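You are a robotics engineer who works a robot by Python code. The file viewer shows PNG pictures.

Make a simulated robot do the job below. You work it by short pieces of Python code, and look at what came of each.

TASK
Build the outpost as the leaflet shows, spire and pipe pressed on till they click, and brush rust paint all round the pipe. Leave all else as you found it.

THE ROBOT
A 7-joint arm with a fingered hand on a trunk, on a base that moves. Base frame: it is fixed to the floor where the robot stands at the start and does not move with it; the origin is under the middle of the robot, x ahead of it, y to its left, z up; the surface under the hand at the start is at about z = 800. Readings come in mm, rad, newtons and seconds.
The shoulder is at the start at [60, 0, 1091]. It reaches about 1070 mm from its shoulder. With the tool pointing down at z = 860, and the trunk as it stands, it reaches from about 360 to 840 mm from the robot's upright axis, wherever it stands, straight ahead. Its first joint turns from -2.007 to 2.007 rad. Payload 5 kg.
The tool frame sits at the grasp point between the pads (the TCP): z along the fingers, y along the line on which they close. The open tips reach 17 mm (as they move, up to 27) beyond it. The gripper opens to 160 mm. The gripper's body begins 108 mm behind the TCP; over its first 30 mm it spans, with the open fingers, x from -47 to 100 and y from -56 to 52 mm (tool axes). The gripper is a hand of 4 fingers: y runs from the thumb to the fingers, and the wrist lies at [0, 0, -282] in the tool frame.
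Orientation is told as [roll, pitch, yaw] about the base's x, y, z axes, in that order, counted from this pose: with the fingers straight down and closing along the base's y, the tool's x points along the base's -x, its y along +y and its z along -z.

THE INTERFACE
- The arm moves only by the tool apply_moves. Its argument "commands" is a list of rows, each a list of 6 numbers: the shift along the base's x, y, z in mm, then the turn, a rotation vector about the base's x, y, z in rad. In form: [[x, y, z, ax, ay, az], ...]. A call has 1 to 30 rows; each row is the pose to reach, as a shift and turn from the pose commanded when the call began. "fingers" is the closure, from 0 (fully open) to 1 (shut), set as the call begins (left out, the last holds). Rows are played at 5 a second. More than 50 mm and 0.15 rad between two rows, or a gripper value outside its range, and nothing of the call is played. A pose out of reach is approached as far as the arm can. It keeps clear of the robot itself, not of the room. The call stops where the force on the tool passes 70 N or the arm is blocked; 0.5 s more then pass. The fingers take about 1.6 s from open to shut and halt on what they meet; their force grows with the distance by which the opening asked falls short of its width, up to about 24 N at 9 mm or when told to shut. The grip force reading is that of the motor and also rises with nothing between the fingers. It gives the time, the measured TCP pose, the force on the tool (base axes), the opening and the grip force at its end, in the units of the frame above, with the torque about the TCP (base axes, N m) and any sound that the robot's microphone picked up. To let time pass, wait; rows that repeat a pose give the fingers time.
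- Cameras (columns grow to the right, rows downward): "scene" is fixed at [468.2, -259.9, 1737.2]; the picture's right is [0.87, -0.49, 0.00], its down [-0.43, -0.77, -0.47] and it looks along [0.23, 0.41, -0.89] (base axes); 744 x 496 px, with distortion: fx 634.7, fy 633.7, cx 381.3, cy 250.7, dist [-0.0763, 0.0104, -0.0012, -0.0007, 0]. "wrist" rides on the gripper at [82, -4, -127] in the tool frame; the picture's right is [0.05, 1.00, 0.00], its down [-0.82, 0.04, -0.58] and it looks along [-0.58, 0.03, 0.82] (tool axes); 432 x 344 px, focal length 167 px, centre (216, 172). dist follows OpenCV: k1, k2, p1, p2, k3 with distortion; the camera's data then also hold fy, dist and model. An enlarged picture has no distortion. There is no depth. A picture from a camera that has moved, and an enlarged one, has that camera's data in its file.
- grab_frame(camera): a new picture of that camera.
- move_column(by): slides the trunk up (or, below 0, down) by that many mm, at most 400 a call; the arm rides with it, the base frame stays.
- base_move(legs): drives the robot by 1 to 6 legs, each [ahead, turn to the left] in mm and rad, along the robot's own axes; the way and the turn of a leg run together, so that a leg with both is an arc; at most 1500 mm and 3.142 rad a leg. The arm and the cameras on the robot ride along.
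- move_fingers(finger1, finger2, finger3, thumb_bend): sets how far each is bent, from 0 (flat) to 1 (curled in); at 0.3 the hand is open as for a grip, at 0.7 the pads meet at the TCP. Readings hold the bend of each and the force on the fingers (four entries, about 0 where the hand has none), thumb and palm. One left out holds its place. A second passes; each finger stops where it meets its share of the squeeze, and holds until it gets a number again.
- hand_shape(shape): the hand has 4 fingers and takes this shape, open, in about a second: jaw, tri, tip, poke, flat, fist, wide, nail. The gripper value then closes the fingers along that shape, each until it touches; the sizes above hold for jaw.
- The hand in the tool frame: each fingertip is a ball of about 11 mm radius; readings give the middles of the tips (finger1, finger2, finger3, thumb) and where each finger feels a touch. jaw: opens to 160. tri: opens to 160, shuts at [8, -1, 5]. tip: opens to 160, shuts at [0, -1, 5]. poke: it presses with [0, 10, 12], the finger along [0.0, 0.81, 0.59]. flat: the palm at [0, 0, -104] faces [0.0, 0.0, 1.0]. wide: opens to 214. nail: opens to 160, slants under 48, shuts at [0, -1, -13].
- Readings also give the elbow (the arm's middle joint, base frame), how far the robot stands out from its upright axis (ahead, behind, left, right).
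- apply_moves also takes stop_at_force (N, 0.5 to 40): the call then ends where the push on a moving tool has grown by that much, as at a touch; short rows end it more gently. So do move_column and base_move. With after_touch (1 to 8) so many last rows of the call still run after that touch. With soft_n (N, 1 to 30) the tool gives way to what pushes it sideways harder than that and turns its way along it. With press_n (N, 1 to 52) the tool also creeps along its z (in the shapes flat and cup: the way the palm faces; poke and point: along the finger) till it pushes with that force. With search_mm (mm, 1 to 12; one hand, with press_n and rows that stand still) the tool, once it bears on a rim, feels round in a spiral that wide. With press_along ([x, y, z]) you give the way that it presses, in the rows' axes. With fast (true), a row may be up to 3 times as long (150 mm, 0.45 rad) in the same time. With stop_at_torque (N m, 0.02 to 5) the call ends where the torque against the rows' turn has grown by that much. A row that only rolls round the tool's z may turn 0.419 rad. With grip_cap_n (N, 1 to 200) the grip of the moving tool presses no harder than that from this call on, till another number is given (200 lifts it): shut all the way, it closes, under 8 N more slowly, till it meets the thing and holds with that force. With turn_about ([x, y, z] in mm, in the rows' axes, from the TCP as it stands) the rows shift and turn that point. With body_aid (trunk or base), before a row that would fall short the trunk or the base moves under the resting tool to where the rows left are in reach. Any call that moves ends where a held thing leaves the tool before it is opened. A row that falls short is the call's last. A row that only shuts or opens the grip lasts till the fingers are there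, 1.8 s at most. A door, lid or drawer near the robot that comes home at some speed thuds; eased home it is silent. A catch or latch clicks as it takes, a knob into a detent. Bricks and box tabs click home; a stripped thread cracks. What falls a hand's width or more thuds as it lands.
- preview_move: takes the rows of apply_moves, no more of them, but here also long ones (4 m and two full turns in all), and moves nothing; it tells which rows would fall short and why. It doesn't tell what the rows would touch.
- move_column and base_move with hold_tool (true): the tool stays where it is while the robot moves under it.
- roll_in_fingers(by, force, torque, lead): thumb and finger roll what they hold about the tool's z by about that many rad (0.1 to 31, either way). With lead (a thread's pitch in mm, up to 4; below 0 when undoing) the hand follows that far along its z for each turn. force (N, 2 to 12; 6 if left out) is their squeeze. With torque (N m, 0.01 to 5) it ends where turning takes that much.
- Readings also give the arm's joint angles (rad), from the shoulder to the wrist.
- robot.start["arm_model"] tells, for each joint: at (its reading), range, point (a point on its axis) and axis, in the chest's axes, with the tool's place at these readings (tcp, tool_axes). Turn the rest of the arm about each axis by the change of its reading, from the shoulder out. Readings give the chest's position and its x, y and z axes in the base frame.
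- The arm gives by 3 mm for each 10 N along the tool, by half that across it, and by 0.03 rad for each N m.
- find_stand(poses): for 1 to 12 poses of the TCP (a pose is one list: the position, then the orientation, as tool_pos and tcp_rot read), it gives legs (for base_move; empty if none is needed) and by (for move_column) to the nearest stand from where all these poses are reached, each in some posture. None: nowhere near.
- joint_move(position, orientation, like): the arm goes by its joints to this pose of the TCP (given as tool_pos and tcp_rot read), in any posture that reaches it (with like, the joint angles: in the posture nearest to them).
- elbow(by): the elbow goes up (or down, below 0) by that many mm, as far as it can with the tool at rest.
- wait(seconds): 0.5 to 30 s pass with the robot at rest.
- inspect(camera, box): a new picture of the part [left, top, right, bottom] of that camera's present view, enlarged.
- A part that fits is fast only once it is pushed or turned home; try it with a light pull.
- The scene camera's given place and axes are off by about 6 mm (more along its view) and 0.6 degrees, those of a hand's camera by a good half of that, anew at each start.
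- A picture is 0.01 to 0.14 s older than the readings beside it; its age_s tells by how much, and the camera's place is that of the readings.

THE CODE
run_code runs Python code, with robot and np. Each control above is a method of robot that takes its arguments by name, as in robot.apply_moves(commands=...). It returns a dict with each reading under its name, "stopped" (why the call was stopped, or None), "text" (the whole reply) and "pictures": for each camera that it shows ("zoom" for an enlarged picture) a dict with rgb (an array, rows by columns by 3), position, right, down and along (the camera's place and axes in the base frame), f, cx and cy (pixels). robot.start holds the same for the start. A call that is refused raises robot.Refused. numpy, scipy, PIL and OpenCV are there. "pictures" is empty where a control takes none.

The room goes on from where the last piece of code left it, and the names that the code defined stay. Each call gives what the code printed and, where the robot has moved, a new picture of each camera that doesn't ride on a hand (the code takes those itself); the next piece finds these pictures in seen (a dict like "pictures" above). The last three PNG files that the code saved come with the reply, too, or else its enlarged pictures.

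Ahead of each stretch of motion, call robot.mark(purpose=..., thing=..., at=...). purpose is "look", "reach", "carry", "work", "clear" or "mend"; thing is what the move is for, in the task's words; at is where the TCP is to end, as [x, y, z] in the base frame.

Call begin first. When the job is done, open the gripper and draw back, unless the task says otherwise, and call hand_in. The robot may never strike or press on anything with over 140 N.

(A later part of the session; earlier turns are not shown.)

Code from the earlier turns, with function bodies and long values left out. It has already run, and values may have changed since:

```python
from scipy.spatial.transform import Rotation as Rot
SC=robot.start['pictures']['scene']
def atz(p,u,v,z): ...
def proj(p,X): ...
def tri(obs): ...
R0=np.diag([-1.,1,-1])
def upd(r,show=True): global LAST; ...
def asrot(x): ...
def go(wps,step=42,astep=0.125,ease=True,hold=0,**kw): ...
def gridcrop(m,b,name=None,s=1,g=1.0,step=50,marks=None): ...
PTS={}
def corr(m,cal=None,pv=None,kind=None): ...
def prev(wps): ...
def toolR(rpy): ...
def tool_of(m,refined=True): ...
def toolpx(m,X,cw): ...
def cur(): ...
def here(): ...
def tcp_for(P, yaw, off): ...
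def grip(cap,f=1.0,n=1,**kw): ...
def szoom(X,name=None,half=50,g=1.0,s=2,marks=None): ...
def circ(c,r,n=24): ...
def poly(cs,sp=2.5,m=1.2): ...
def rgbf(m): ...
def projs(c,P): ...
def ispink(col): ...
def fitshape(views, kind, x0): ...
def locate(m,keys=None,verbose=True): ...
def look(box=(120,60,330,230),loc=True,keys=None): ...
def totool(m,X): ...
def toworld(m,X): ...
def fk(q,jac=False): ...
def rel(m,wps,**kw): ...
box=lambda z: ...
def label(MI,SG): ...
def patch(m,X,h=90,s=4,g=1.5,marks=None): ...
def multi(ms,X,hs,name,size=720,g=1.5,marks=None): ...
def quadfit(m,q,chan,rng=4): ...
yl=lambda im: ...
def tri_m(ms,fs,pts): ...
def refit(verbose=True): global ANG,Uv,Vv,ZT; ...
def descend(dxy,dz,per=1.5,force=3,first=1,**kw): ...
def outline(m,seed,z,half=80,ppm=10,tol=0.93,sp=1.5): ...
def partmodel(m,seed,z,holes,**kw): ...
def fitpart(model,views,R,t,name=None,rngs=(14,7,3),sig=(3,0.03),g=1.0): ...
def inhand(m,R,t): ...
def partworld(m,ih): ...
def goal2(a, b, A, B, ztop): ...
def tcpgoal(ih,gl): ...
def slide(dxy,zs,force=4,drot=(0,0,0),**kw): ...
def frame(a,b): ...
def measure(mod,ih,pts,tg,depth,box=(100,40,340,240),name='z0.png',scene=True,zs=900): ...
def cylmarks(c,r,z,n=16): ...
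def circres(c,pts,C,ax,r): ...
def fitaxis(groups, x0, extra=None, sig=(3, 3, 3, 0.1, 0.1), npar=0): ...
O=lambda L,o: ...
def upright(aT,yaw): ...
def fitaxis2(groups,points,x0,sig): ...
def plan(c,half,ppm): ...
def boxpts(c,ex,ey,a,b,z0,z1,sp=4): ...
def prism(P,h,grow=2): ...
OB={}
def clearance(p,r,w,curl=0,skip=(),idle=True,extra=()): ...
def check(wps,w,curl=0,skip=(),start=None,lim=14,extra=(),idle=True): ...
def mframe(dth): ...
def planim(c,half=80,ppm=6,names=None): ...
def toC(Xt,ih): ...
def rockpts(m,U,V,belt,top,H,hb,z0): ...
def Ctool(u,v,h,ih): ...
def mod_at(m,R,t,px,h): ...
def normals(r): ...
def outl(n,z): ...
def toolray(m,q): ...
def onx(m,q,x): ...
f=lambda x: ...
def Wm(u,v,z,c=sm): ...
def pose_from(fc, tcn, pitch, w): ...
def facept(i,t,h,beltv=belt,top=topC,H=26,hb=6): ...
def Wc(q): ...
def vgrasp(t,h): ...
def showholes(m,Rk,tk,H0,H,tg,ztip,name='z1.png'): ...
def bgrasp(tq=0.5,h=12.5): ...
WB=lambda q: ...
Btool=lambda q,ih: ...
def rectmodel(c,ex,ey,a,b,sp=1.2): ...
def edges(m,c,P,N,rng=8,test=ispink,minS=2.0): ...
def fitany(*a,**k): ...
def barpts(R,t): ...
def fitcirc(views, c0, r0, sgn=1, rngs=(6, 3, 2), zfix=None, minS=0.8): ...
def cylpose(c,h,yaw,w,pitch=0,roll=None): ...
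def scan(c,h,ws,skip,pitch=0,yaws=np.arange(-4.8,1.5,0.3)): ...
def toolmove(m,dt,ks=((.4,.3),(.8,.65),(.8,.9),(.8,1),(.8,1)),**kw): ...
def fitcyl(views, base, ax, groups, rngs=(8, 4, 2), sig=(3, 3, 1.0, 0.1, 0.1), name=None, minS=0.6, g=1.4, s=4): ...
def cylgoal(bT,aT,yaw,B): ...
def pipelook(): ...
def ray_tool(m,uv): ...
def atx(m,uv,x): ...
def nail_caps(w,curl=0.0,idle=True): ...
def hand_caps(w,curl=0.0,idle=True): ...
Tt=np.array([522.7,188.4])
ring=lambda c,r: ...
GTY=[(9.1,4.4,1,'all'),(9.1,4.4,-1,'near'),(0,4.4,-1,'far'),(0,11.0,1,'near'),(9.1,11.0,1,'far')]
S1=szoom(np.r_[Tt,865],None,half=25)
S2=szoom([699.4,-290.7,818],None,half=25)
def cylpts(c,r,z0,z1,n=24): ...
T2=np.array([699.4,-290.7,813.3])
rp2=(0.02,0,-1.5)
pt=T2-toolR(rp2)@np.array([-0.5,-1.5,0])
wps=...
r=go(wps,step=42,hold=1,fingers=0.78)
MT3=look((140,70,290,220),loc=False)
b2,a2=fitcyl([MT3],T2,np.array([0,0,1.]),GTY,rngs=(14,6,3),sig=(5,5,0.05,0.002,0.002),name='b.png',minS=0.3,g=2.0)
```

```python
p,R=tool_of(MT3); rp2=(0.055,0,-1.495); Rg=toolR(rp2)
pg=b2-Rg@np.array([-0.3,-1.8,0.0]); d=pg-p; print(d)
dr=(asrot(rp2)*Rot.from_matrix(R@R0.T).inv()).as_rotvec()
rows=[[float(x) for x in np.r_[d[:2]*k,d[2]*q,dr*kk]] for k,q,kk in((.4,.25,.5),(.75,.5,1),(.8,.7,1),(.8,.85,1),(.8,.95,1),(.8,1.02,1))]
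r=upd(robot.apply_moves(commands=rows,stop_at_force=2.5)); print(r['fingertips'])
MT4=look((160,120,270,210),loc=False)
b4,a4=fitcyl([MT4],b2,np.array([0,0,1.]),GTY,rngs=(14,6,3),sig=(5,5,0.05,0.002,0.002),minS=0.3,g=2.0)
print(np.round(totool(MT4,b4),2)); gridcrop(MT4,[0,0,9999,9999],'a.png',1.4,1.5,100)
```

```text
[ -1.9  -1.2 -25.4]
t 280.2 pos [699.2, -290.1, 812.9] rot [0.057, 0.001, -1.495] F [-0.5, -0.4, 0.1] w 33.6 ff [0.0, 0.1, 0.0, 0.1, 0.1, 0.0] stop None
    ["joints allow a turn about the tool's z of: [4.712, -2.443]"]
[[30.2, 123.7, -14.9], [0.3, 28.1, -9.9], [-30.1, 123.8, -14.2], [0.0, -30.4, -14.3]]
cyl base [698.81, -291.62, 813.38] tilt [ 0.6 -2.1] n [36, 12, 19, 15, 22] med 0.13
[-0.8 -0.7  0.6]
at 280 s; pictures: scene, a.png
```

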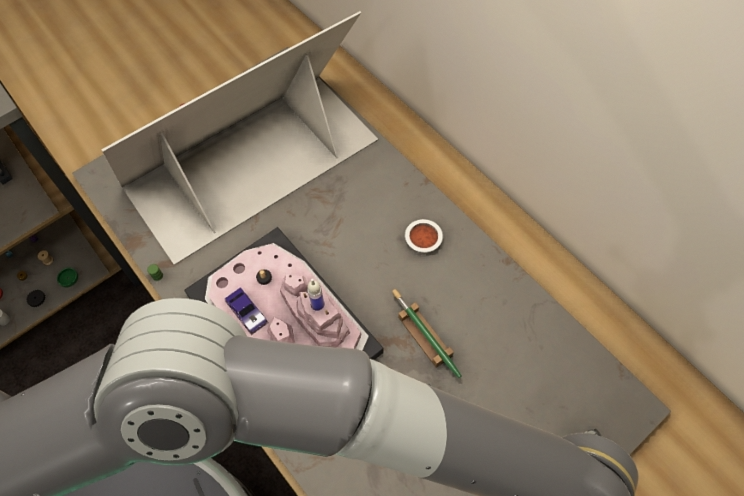

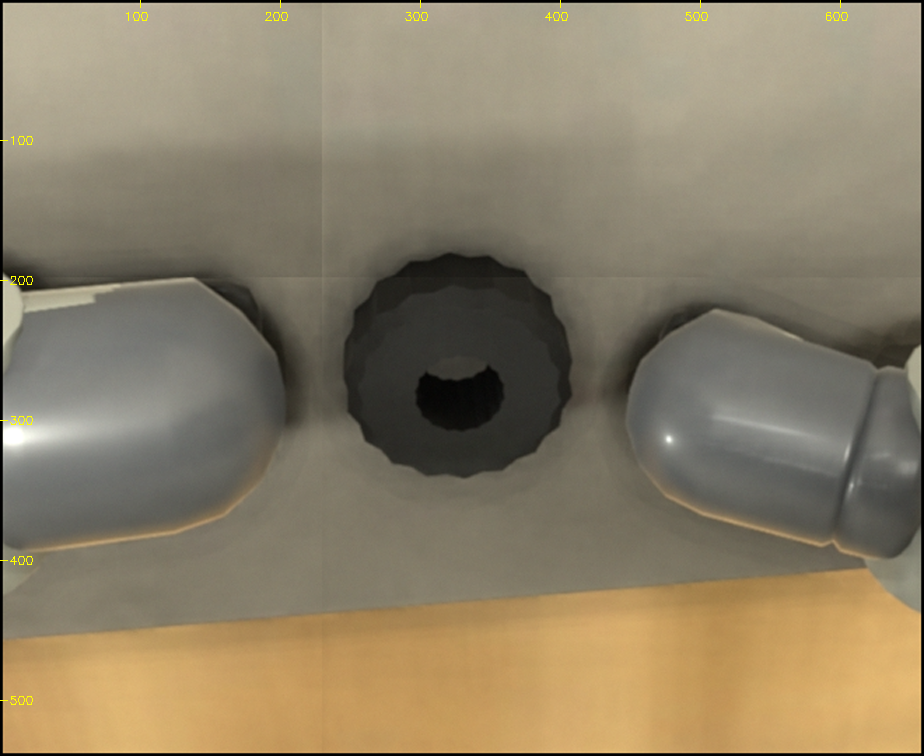

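```python
r=grip(6); normals(r)
m=look((160,120,270,210),loc=False); gridcrop(m,[0,0,9999,9999],'a.png',1.4,1.7,100)
```

```text
t 281.7 pos [699.3, -290.0, 812.9] rot [0.057, 0.001, -1.495] F [-0.3, 0.1, 0.1] w 17.9 ff [0.0, 3.3, 0.0, 0.1, 3.4, 0.0] stop None
    ['mean force: [-0.15, 0.03, 0.19]', 'touch: [-, [-0.9, 8.8, -7.8], -, [1.5, -13.7, -9.0]]', "joints allow a turn about the tool's z of: [4.712, -2.443]"]
   grip 4.9 [[30.0, 115.1, -6.5], [-0.1, 17.0, -11.9], [-29.9, 112.2, -5.0], [0.2, -24.2, -13.6]] [0.1, 0.72, 0.12, 0.55]
  tip 1 len 9.2 side -6 down 26
  tip 3 len 11.5 side 7 down 23
at 282 s; pictures: scene, a.png
```

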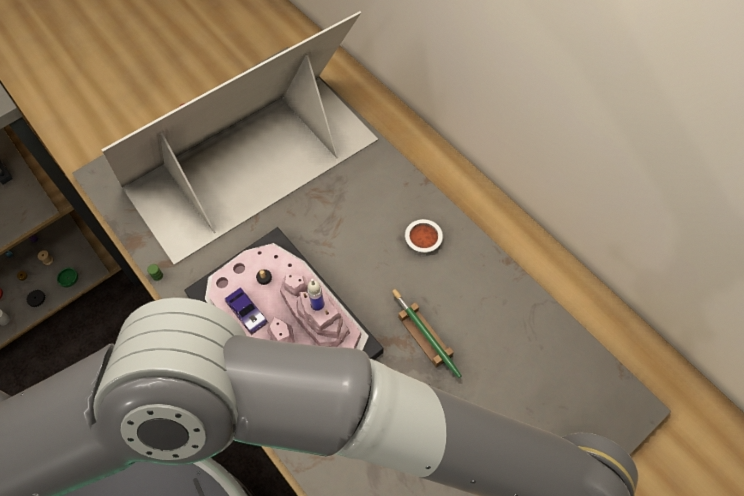

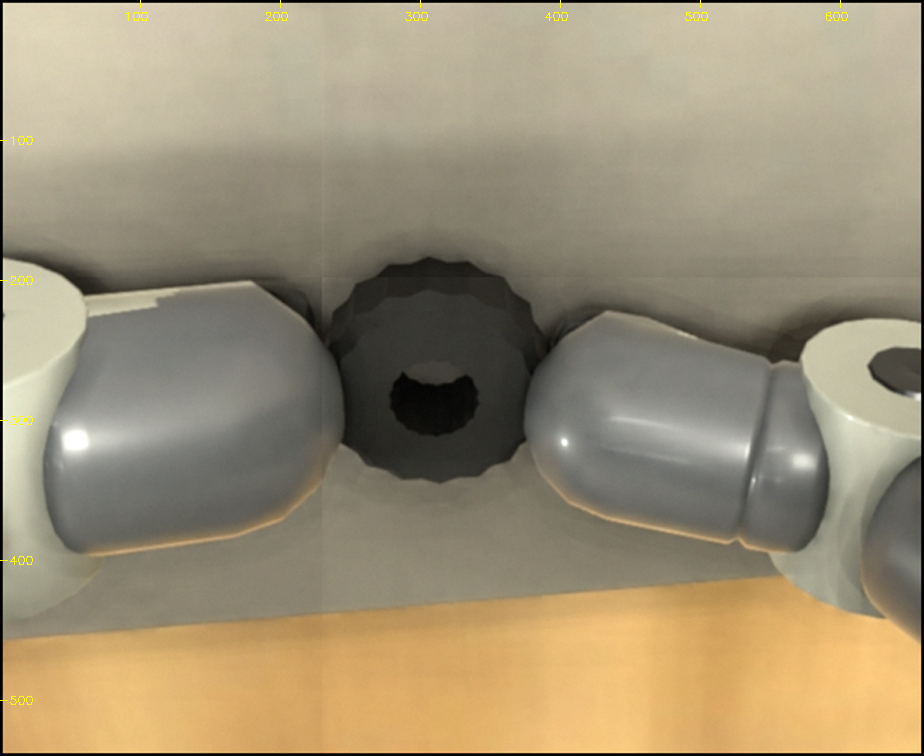

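```python
robot.mark(purpose='carry',thing='second tyre',at=[524,190,868])
r=upd(robot.apply_moves(commands=[[0,0,z,0,0,0] for z in (3,9,17,25)]))
m=look((160,120,270,210),loc=False); p,R=tool_of(m)
bw,aw=fitcyl([m],p+R@np.array([-1.0,-2.5,0.6]),R@np.array([0,0.055,-1]),GTY,rngs=(8,4,2),sig=(1,3,0.4,0.05,0.1),name='b.png',minS=0.3,g=2.0)
bT=totool(m,bw); aT=aw@R; print(np.round(bT,2).tolist(),np.round(aT,3).tolist())
assert r['width']>14 and r['finger forces'][1]>2
pg,rg=cylgoal(bT,aT,-1.5,np.r_[Tt,885.5]); print(pg,rg)
wps=[((701,-283,885),rg),((708,-200,925),rg),((708,100,930),rg),((660,185,930),rg),((565,198,915),rg),((pg[0]+6,pg[1]+1,pg[2]+10),rg),(pg,rg)]
check(wps,17,1.65,skip=('tyre2',),lim=25); print(prev(wps))
```

```text
t 283.0 pos [698.8, -290.3, 837.1] rot [0.057, 0.001, -1.495] F [-0.3, 0.5, 0.5] w 17.4 ff [0.1, 3.1, 0.1, 0.0, 3.2, 0.0] stop None
    ['touch: [-, [-0.9, 9.1, -8.4], -, [0.9, -13.5, -8.2]]', "joints allow a turn about the tool's z of: [4.887, -2.443]"]
cyl base [694.25, -294.69, 837.33] tilt [-47.  -10.2] n [36, 12, 17, 15, 20] med 0.08
[-0.8, -2.96, -0.4] [-0.006, 0.01, -1.0]
[525.6 189.4 885.1] (np.float64(0.010359454643423912), np.float64(-0.0061856142893655305), -1.5)
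clear: {'tpost': (10.1, 'thnail', [526, 189, 885]), 'car': (20.2, 'thtip', [526, 189, 885]), 'tyre1': (20.4, 'thnail', [526, 189, 885]), 'rockB': (20.6, 'f2tip', [526, 189, 885]), 'slab': (23.4, 'f2tip', [526, 189, 885]), 'base': (24.4, 'idle-30', [526, 189, 885])}
every row is in reach
at 283 s; pictures: scene, b.png
```

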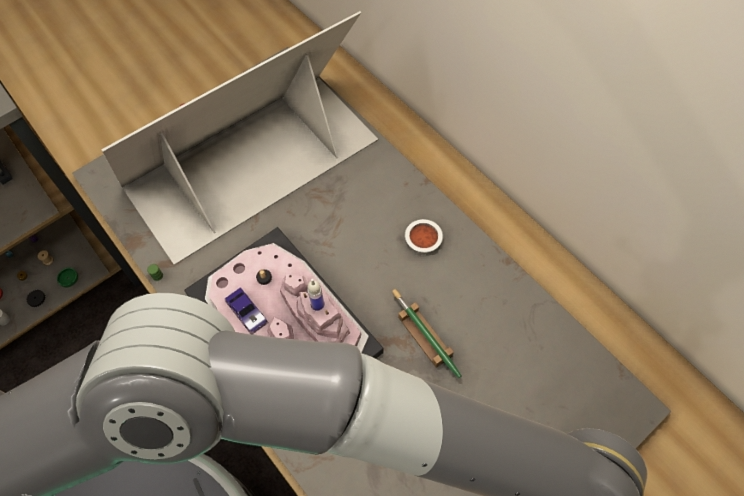

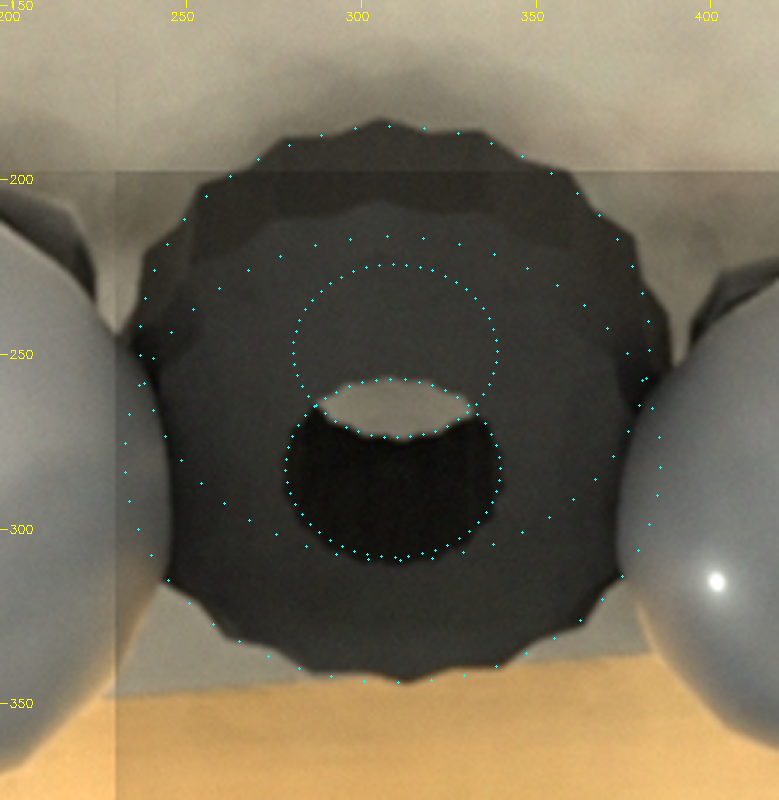

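```python
pg,rg=cylgoal(bT,aT,-1.58,np.r_[Tt,885.5]); rg=(rg[0]-0.02,rg[1],rg[2]); pg=np.r_[Tt,885.5]-toolR(rg)@bT
wps=[((701,-283,885),(0.03,0,-1.5)),((708,-200,925),(0.01,0,-1.5)),((708,100,930),rg),((660,185,930),rg),((565,198,915),rg),((pg[0]+6,pg[1]+1,pg[2]+10),rg),(pg,rg)]
check(wps,17,1.65,skip=('tyre2',),lim=22)
r=go(wps,step=36,hold=1)
def tyrefit():
    m=look((110,40,330,230)); S=szoom(np.r_[Tt,875],None,half=45); locate(S); p,R=tool_of(m)
    bw,aw=fitcyl([m,S],p+R@bT,R@aT,GTY,rngs=(8,4,2),sig=(3,3,3,0.1,0.1),name='b.png',minS=0.3,g=2.0)
    print('in tool',np.round(totool(m,bw),2).tolist(),np.round(aw@R,3).tolist(),'err',np.round(Tt-bw[:2],2).tolist()); return m,bw,aw
m,bw,aw=tyrefit()
```

```text
clear: {'tpost': (10.3, 'thnail', [526, 189, 885]), 'rockB': (18.7, 'f2tip', [526, 189, 885]), 'base': (20.5, 'idle-30', [526, 189, 885]), 'tyre1': (20.6, 'fnail', [526, 189, 885]), 'car': (21.8, 'thtip', [526, 189, 885]), 'slab': (21.9, 'f2tip', [526, 189, 885])}
t 286.2 pos [711.2, 71.4, 930.0] rot [-0.007, -0.006, -1.57] F [-0.2, 0.6, -0.2] w 2.7 ff [0.0, 0.0, 0.1, 0.0, 0.0, 0.0] stop stopped in row 14: the held thing left the tool; the commanded pose is now the measured one
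    ["joints allow a turn about the tool's z of: [4.712, -2.793]", 'stopped in row 14: the held thing left the tool; the commanded pose is now the measured one']
locate n 0 med None pv [0. 0. 0.] [0. 0. 0.]
locate n 129 med 0.24 pv [ 0.1  0.1 -0.2] [-0.4 -2.   3.4]
cyl base [706.39, 71.33, 933.05] tilt [47.6 59.4] n [33, 5, 12, 9, 11, 0, 0, 0, 0, 0] med 0.11
Traceback (most recent call last):
  File "code197", line 8, in tyrefit
    bw,aw=fitcyl([m,S],p+R@bT,R@aT,GTY,rngs=(8,4,2),sig=(3,3,3,0.1,0.1),name='b.png',minS=0.3,g=2.0)
          ~~~~~~^^^^^^^^^^^^^^^^^^^^^^^^^^^^^^^^^^^^^^^^^^^^^^^^^^^^^^^^^^^^^^^^^^^^^^^^^^^^^^^^^^^^
  File "code163", line 30, in fitcyl
    im=gridcrop(v,[*lo,*hi],None,sc,g).copy()
       ~~~~~~~~^^^^^^^^^^^^^^^^^^^^^^^
  File "code10", line 6, in gridcrop
    c=crop(im,b,None,s,g).copy()
      ~~~~^^^^^^^^^^^^^^^
  File "code9", line 10, in crop
    c=cv2.resize(np.clip(c,0,255).astype(np.uint8),None,fx=s,fy=s,interpolation=cv2.INTER_CUBIC)
cv2.error: OpenCV(4.12.0) /io/opencv/modules/imgproc/src/resize.cpp:4208: error: (-215:Assertion failed) !ssize.empty() in function 'resize'
at 286 s; pictures: scene, 2556_zoom.png, 2558_zoom.png, 2559_zoom.png
```

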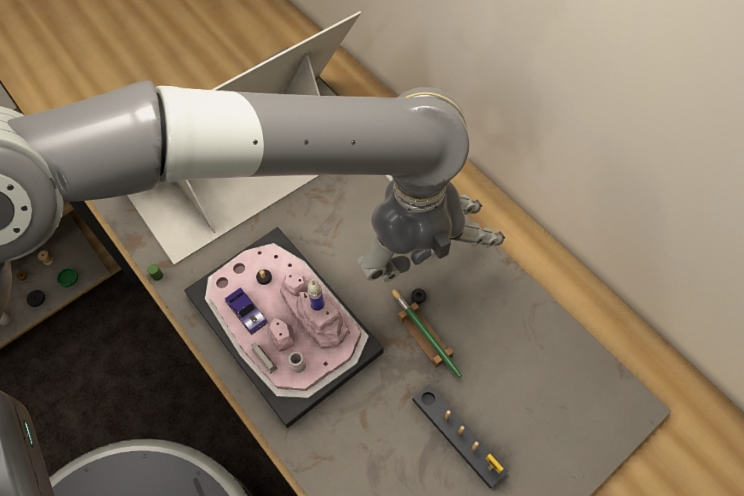

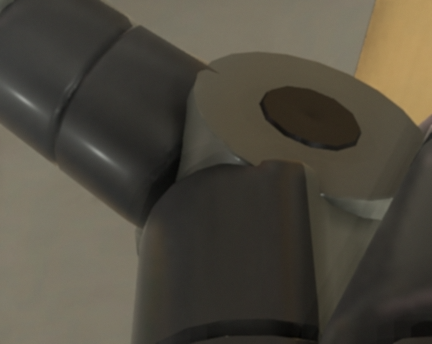

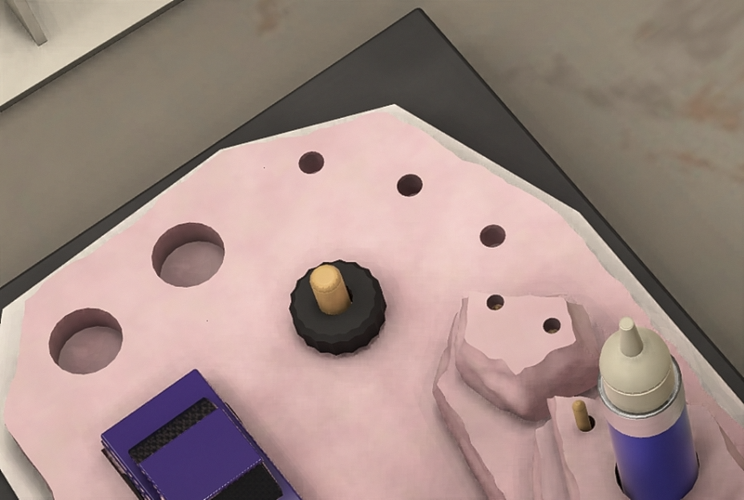

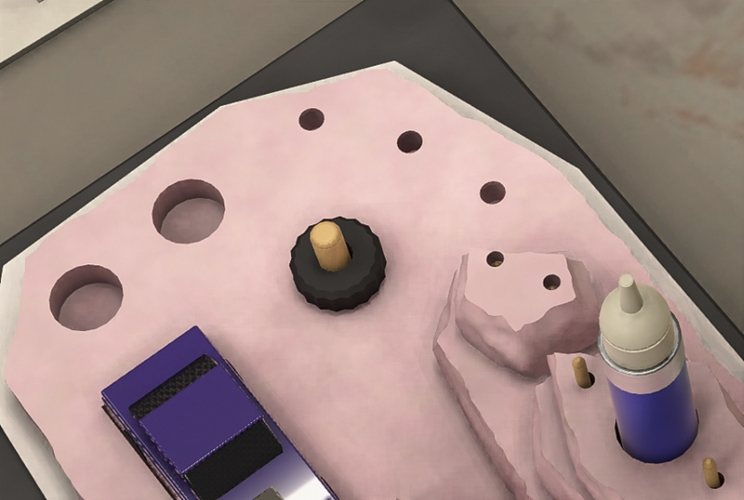

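```python
print(atz(SC,(419,296),818))
S3=szoom([722,62,818],None,half=50)
gridcrop(S3,[0,0,9999,9999],'a.png',1.4,1.3,50,marks=[proj(corr(S3),PTS[k]) for k in('brt','bre')])
MT5=look((100,20,330,190),loc=False); gridcrop(MT5,[0,0,9999,9999],'b.png',0.9,1.2,100,marks=[proj(corr(MT5),PTS[k]) for k in('brt','bre')])
```

```text
Traceback (most recent call last):
  File "code198", line 2, in <module>
    print(atz(SC,(419,296),818))
          ~~~^^^^^^^^^^^^^^^^^^
TypeError: atz() missing 1 required positional argument: 'z'
at 286 s; pictures: none, as the robot has not moved
```

```python
print(atz(SC,419,296,818))
S3=szoom([722,62,818],None,half=50)
gridcrop(S3,[0,0,9999,9999],'a.png',1.4,1.3,50,marks=[proj(corr(S3),PTS[k]) for k in('brt','bre')])
MT5=look((100,20,330,190),loc=False); gridcrop(MT5,[0,0,9999,9999],'b.png',0.9,1.2,100,marks=[proj(corr(MT5),PTS[k]) for k in('brt','bre')])
```

```text
[717.4  61.9 818. ]
at 286 s; pictures: a.png, b.png
```

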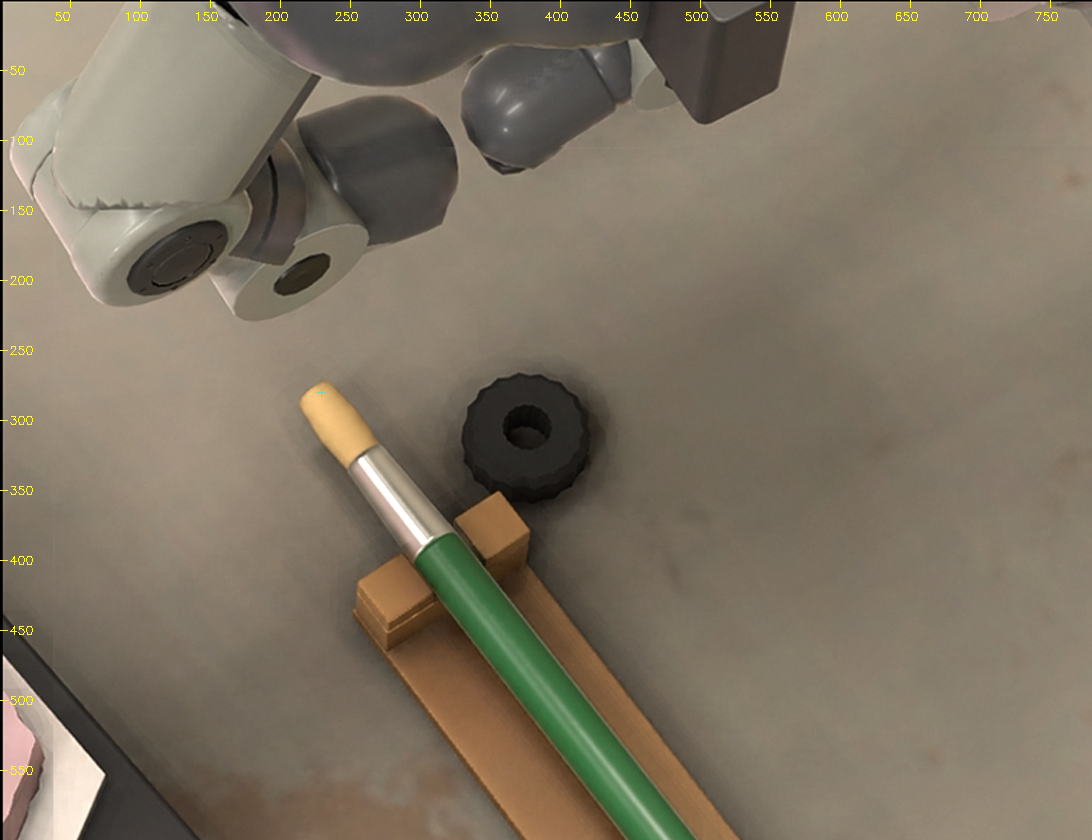

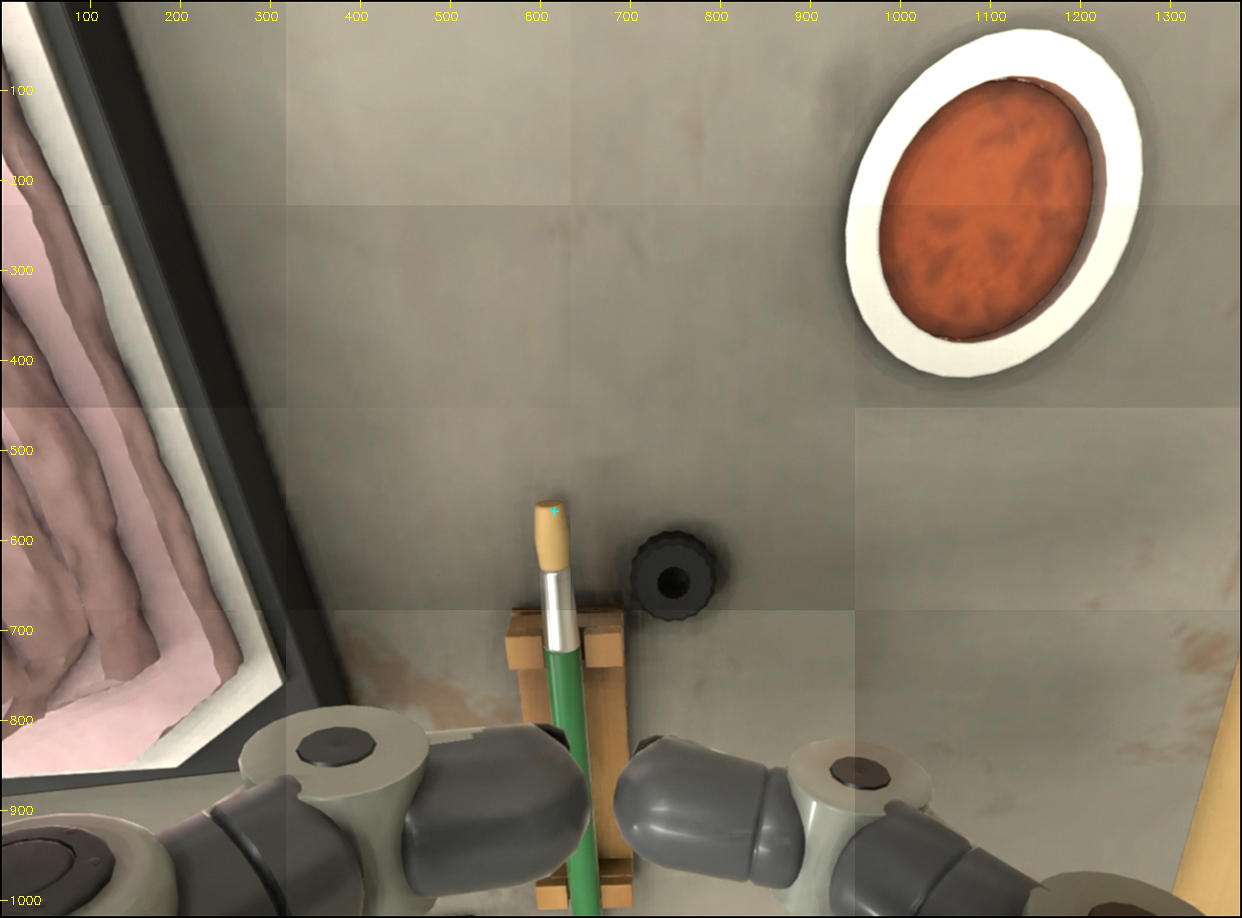

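```python
b2,a2=fitcyl([MT5,S3],np.array([724.,59,813.3]),np.array([0,0,1.]),GTY,rngs=(14,6,3),sig=(5,5,0.5,0.002,0.002),name='b.png',minS=0.3,g=2.0)
cw,cs=corr(MT5),corr(S3)
gridcrop(MT5,[540,530,720,700],'a.png',5,1.3,20); gridcrop(S3,[200,260,400,480],'c.png',4.5,1.3,20)
print(OB['brush'].min(0),OB['brush'].max(0),len(OB['brush']))
```

```text
cyl base [724.19, 62.07, 812.26] tilt [ 0.  -0.6] n [48, 2, 15, 16, 20, 48, 10, 17, 19, 18] med 0.19
[677.4 -89.  813. ] [721.3  87.2 837. ] 888
at 286 s; pictures: b.png, a.png, c.png
```

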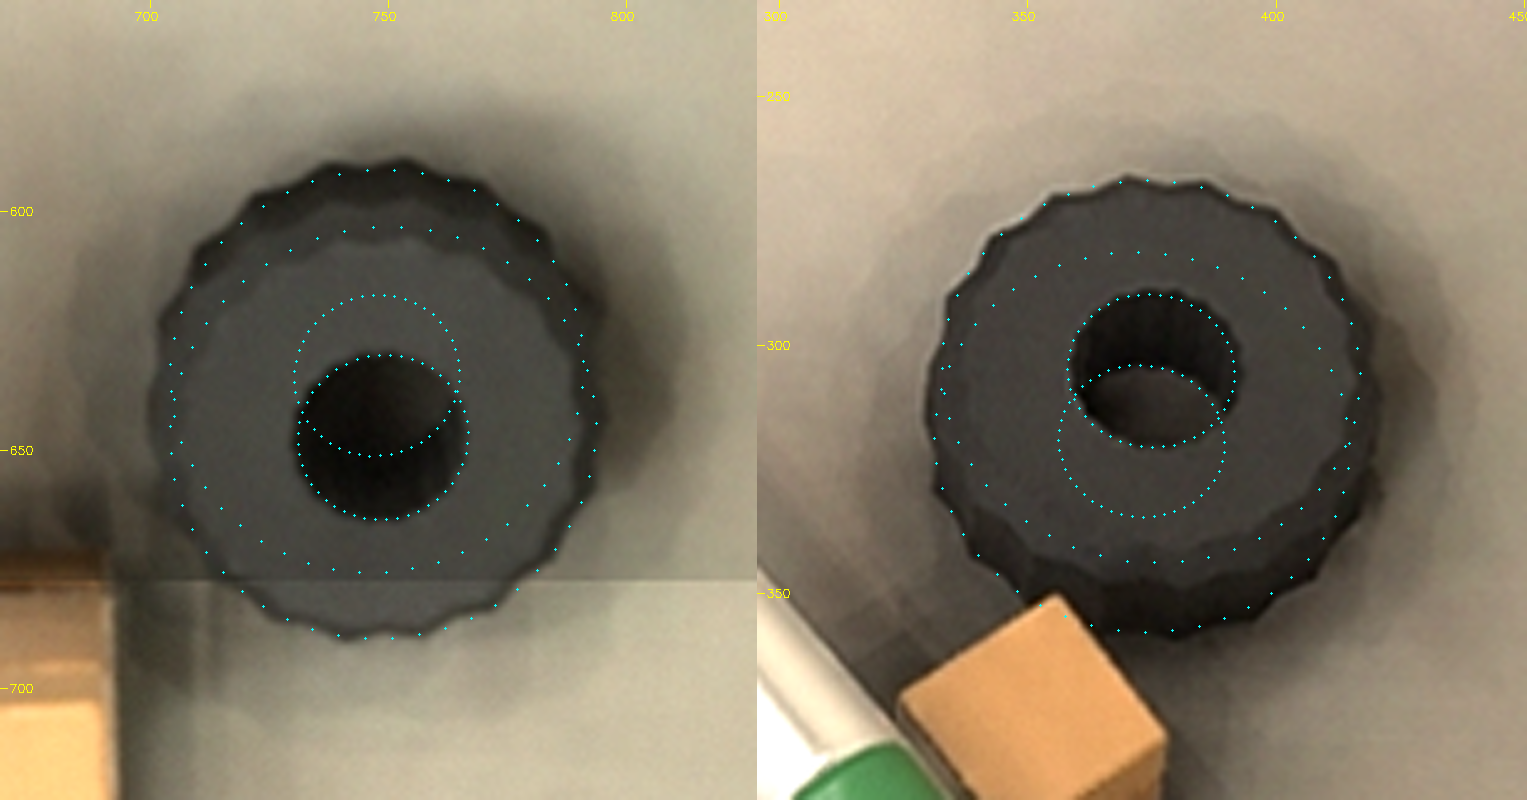

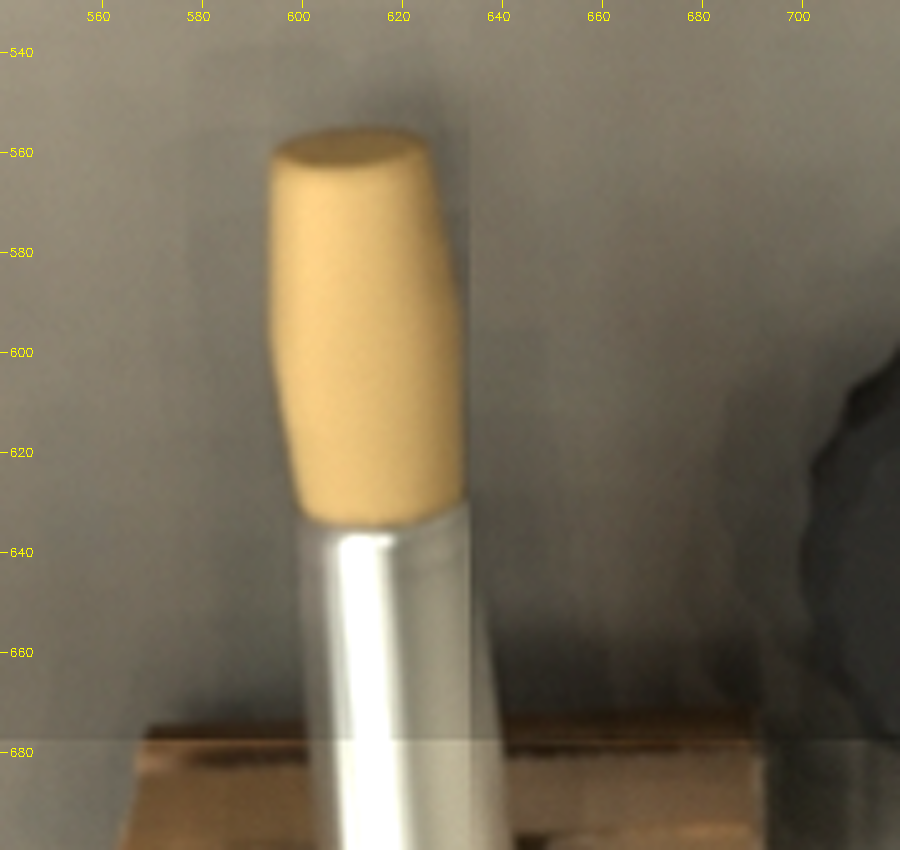

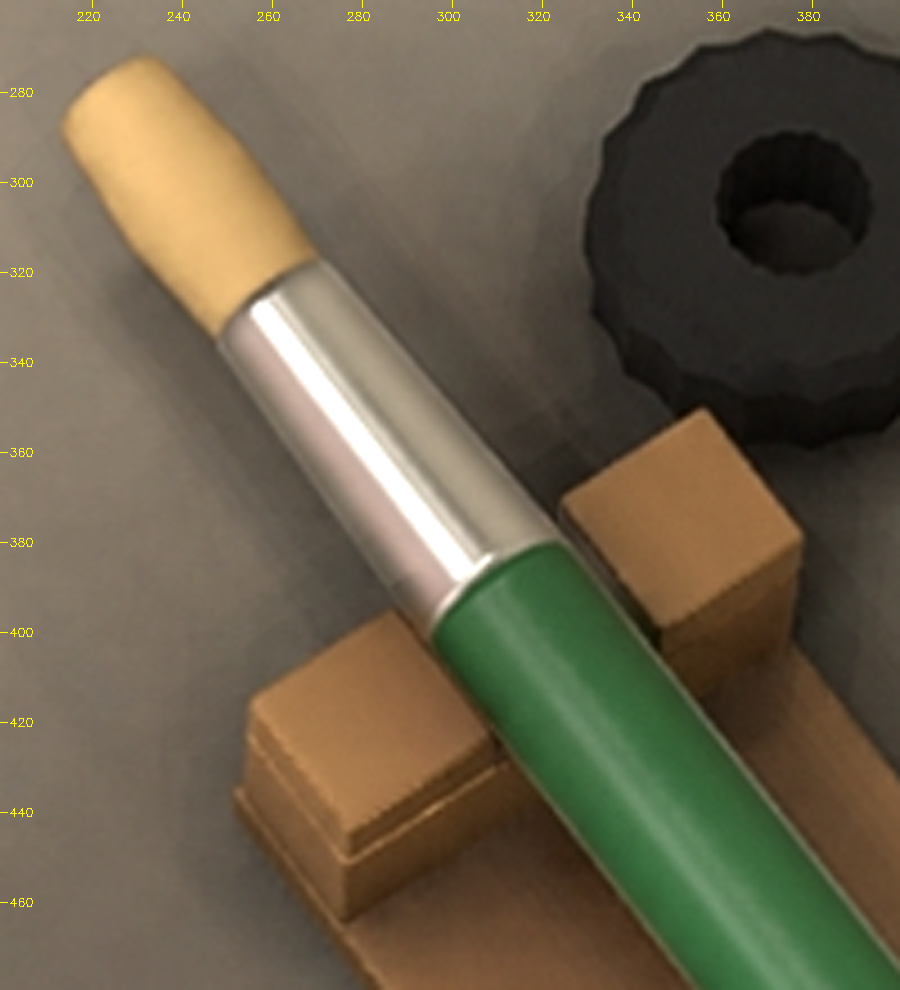

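```python
gridcrop(MT5,[550,660,720,760],'a.png',6,1.3,20)
gridcrop(MT5,[570,940,730,1020],'b.png',6,1.3,20)
gridcrop(S3,[380,520,640,600],'c.png',3,1.3,20)
print(tri([(cw,610,559),(cs,223.5,279)]), tri([(cw,616.5,631),(cs,259,325)]))
```

```text
(array([690.8,  84.2, 831.2]), [np.float64(0.23969183924841736), np.float64(0.23969183924847615)]) (array([692.3,  68.1, 831.9]), [np.float64(0.048914810044808), np.float64(0.04891481004462087)])
at 286 s; pictures: a.png, b.png, c.png
```

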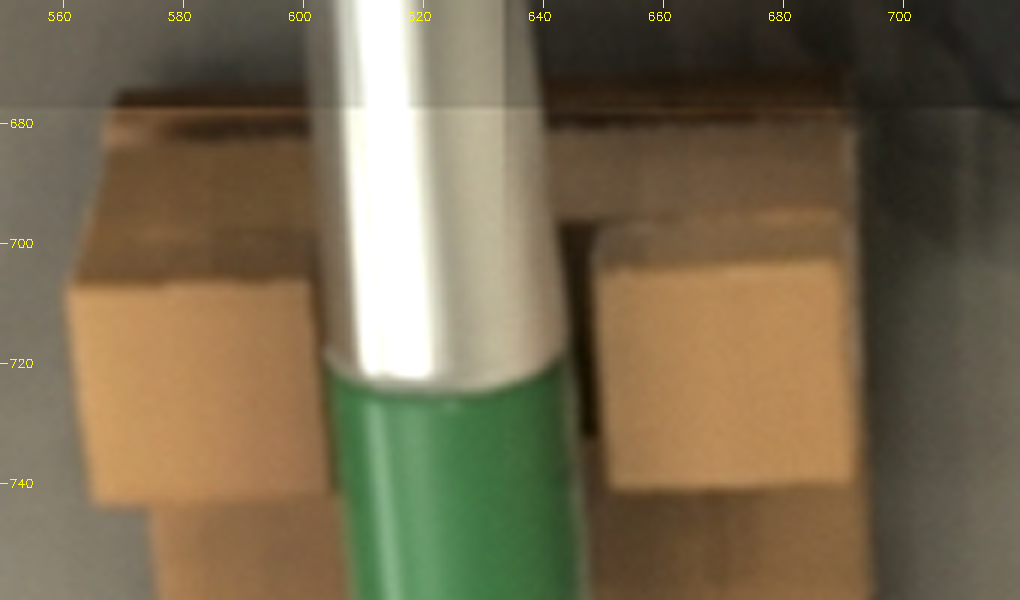

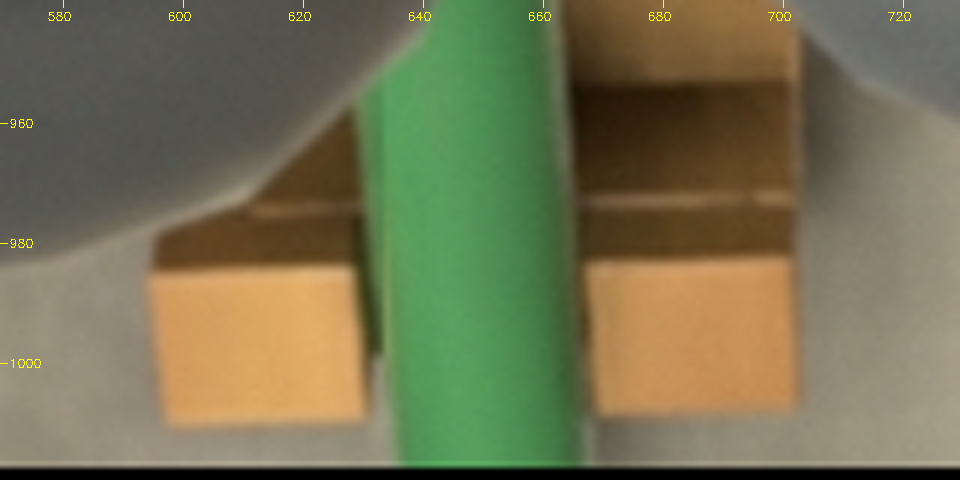

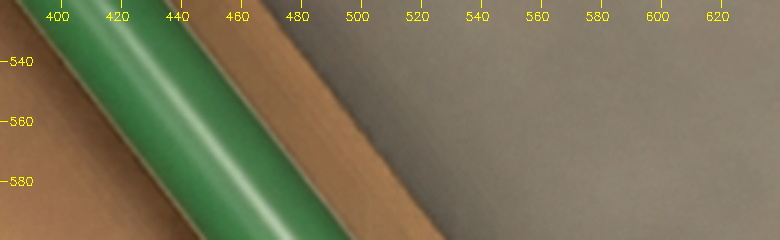

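```python
RC={}
for k,w_,s_ in [('R0',(689,702.5),(356,350.5)),('R1',(648.5,704),(324.5,370)),('R2',(651,741),(348,399)),('R3',(691.5,739.5),(378,379)),('L1',(561,706.5),(255.5,416.5)),('L2',(565,743.3),(278,445)),('L0',(601,706),(287,396))]:
    X,e=tri([(cw,*w_),(cs,*s_)]); RC[k]=X; print(k,X,np.round(e[0],2))
zt=np.mean([v[2] for v in RC.values()])
for k,w_ in [('fL0',(594.5,985)),('fL1',(629,983.7)),('fL2',(597,1010)),('fR0',(667,983)),('fR1',(701,982.3)),('fR2',(703,1007.5))]:
    RC[k]=atz(cw,*w_,zt); print(k,RC[k])
def boxpts(c0,e1,e2,l1,l2,z0,z1,st=2.0):
    A=np.linspace(0,l1,int(l1/st)+2);B=np.linspace(0,l2,int(l2/st)+2);Z=np.linspace(z0,z1,int((z1-z0)/st)+2)
    G=np.array(np.meshgrid(A,B,Z,indexing='ij')).reshape(3,-1).T
    G=G[(G[:,0]==0)|(G[:,0]==l1)|(G[:,1]==0)|(G[:,1]==l2)|(G[:,2]==z1)]
    return np.c_[np.array(c0[:2])+np.outer(G[:,0],e1[:2])+np.outer(G[:,1],e2[:2]),G[:,2]]
eb=(RC['fR2']+RC['fL2']-RC['R0']-RC['L1']); LR=np.linalg.norm(eb)/2; eb/=np.linalg.norm(eb); en=np.array([-eb[1],eb[0],0]); WR=np.linalg.norm(RC['R0']-RC['L1']); print(eb,en,LR,WR,zt)
c0=RC['L1']
OB['rest']=np.vstack([boxpts(c0-eb*1,eb,en,LR+2,WR,813,818,3)]+[boxpts(c0+eb*a+en*b_,eb,en,10,10,813,zt) for a in(0,LR-10) for b_ in (0,WR-10)])
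BT=np.array([690.8,84.2,831.5]); BE=np.array(PTS['bre'])
def rodpts(A,B,r,st=3):
    A=np.array(A,float);B=np.array(B,float); L=np.linalg.norm(B-A); a=(B-A)/L; e1=np.cross(a,[0.3,0.1,1]); e1/=np.linalg.norm(e1); e2=np.cross(a,e1); t=np.linspace(0,2*np.pi,12,endpoint=False)
    return np.vstack([A+a*s+r*(np.outer(np.cos(t),e1)+np.outer(np.sin(t),e2)) for s in np.linspace(0,L,int(L/st)+1)])
OB['brush']=rodpts(BT,BE,4.8)
T2=np.array([724.2,62.1,813.3]); OB['tyre2']=cylpts(T2,11.5,813.3,822.4)
for yaw in list(np.arange(0.0,0.9,0.1))+list(np.arange(-3.1,-2.3,0.1)):
    rp=(0.04,0,yaw); p=T2-toolR(rp)@np.array([-0.5,-1.8,0]); cl={}
    for w,cu in ((16,1.3),(33,0)):
      for dz in (0,8,16):
        for n,v in clearance(p+[0,0,dz],rp,w,cu,skip=('tyre2',)).items():
            if n not in cl or v[0]<cl[n][0]: cl[n]=v
    print('%.1f'%yaw,[(n,round(float(v[0]),1),v[1]) for n,v in sorted(cl.items(),key=lambda kv:kv[1][0])[:3]])
```

```text
R0 [710.5  50.4 830.2] 0.44
R1 [700.6  49.6 830.5] 0.44
R2 [701.6  39.7 830.6] 0.55
R3 [711.5  40.7 830.4] 0.27
L1 [678.9  47.4 829.9] 0.36
L2 [679.8  37.7 830.3] 0.42
L0 [688.8  48.2 830.1] 0.32
fL0 [686.6 -40.5 830.3]
fL1 [696.9 -39.4 830.3]
fL2 [687.3 -50.3 830.3]
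fR0 [708.1 -38.4 830.3]
fR1 [718.2 -37.6 830.3]
fR2 [719.3 -47.3 830.3]
[ 0.1 -1.   0. ] [1.  0.1 0. ] 98.09536029011332 31.710487955609555 830.2873312957406
0.0 [('dish', -7.4, 'idle-30'), ('rest', -1.2, 'thtip'), ('brush', 6.9, 'thmid')]
0.1 [('rest', 1.0, 'thtip'), ('dish', 1.7, 'idle-30'), ('brush', 12.4, 'thmid')]
0.2 [('rest', 3.2, 'thtip'), ('dish', 11.6, 'idle-30'), ('brush', 11.8, 'f2tip')]
0.3 [('rest', 5.4, 'thtip'), ('brush', 8.9, 'f2tip'), ('dish', 20.4, 'idlem-30')]
0.4 [('brush', 5.7, 'f2tip'), ('rest', 7.5, 'thtip'), ('dish', 29.3, 'idlem-30')]
0.5 [('brush', 2.4, 'f2tip'), ('rest', 9.6, 'thtip'), ('plinth', 22.3, 'idle30')]
0.6 [('brush', -1.0, 'f2tip'), ('rest', 11.6, 'thtip'), ('plinth', 11.7, 'idle30')]
0.7 [('brush', -4.5, 'f2tip'), ('plinth', 2.4, 'idle30'), ('base', 4.0, 'idle30')]
0.8 [('brush', -8.1, 'f2tip'), ('plinth', -5.9, 'idle30'), ('base', -4.9, 'idle30')]
-3.1 [('brush', -11.0, 'idle-30'), ('rest', -10.2, 'idle-30'), ('dish', 24.6, 'thmid')]
-3.0 [('rest', -10.9, 'idle-30'), ('brush', -9.6, 'idle-30'), ('dish', 29.8, 'thmid')]
-2.9 [('rest', -10.9, 'idle-30'), ('brush', 0.2, 'idlem-30'), ('dish', 35.1, 'thmid')]
-2.8 [('rest', -0.7, 'idle-30'), ('brush', 6.6, 'thtip'), ('dish', 40.4, 'thmid')]
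-2.7 [('brush', 3.5, 'thtip'), ('rest', 8.8, 'idlem-30'), ('dish', 45.7, 'thmid')]
-2.6 [('brush', 0.2, 'thtip'), ('rest', 11.5, 'f2tip'), ('dish', 50.3, 'thmid')]
-2.5 [('brush', -3.3, 'thtip'), ('rest', 13.1, 'f2tip'), ('base', 52.8, 'thprox')]
-2.4 [('brush', -6.8, 'thtip'), ('rest', 14.5, 'f2tip'), ('base', 46.1, 'thprox')]
-2.3 [('brush', -10.3, 'thtip'), ('rest', 13.7, 'thtip'), ('base', 39.8, 'thprox')]
at 286 s; pictures: none, as the robot has not moved
```

```python
rp2=(0.04,0,0.35); pt=T2-toolR(rp2)@np.array([-0.5,-1.8,0])
wps=[((722,63,875),(0.03,0,0.1)),(pt+[0,0,28],rp2)]
check(wps,33,0,skip=('tyre2',),lim=25); print(prev(wps))
robot.mark(purpose='mend',thing='second tyre',at=[724,64,813])
r=go(wps,step=25,astep=0.135,hold=1,fingers=0.78); print(r['fingertips'])
def tyremat(c,box=(140,70,290,220)):
    m=look(box,loc=False)
    b,a=fitcyl([m],np.array(c),np.array([0,0,1.]),GTY,rngs=(14,6,3),sig=(5,5,0.05,0.002,0.002),minS=0.3,g=2.0)
    print(np.round(totool(m,b),2)); gridcrop(m,[0,0,9999,9999],'a.png',1.1,1.4,100); return m,b
MT6,b2=tyremat(T2)
```

```text
clear: {'brush': (16.8, 'f2tip', [723, 64, 841]), 'rest': (17.2, 'thnail', [723, 64, 841])}
every row is in reach
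t 290.1 pos [722.5, 62.6, 842.7] rot [0.037, -0.002, 0.348] F [-0.9, 0.6, -0.5] w 34.7 ff [0.0, 0.1, 0.1, 0.0, 0.1, 0.0] stop None
    ["joints allow a turn about the tool's z of: [6.283, -1.047]"]
[[30.9, 124.8, -15.0], [0.6, 28.1, -11.3], [-29.8, 122.6, -13.3], [0.3, -30.1, -14.3]]
cyl base [724.56, 60.85, 813.32] tilt [2.2 1. ] n [48, 0, 17, 15, 21] med 0.09
[-2.  -2.9 28.9]
at 290 s; pictures: scene, a.png
```

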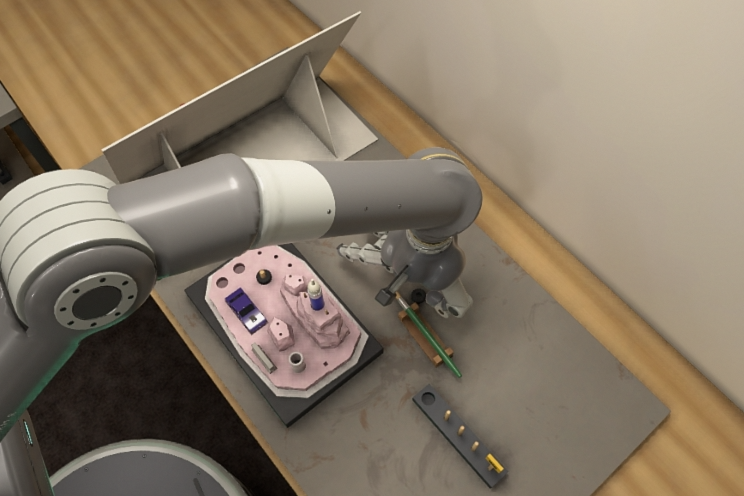

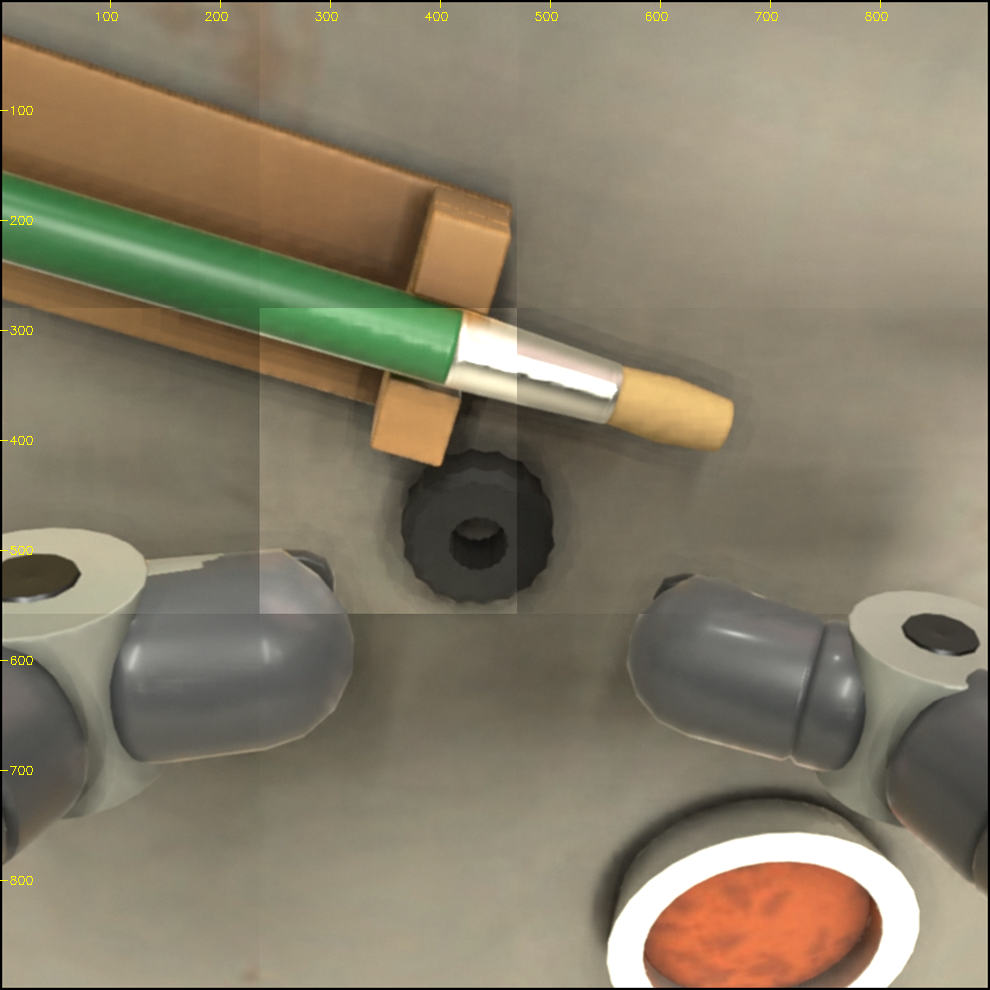

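```python
p,R=tool_of(MT6); pg=b2-R@np.array([-0.5,-1.8,0.0]); d=pg-p; print(d)
rows=[[float(x) for x in np.r_[d[:2]*k,d[2]*q,0,0,0]] for k,q in((.4,.2),(.7,.4),(.8,.6),(.8,.77),(.8,.9),(.8,.98),(.8,1.04),(.8,1.1))]
r=upd(robot.apply_moves(commands=rows,stop_at_force=2.5)); print(r['fingertips'])
MT7,b2=tyremat(b2,(150,110,280,220))
```

```text
[  1.5   0.6 -28.9]
t 292.6 pos [726.4, 61.7, 811.3] rot [0.038, -0.001, 0.347] F [-0.1, 0.6, 1.7] w 34.8 ff [0.0, 0.0, 0.1, 0.0, 1.6, 0.0] stop stopped in row 8: the force on the tool changed by as much as was asked; the commanded pose now lies on the row's line, as far along as the tool got
    ['touch: [-, -, -, [0.5, -30.1, -1.8]]', "joints allow a turn about the tool's z of: [6.283, -1.047]", "stopped in row 8: the force on the tool changed by as much as was asked; the commanded pose now lies on the row's line, as far along as the tool got"]
[[30.9, 124.8, -15.0], [0.6, 28.1, -11.3], [-29.8, 122.6, -13.3], [0.3, -30.1, -14.3]]
cyl base [723.76, 61.0, 813.36] tilt [2.6 0.8] n [48, 2, 17, 13, 21] med 0.12
[-0.4 -0.6 -0.9]
at 293 s; pictures: scene, a.png
```

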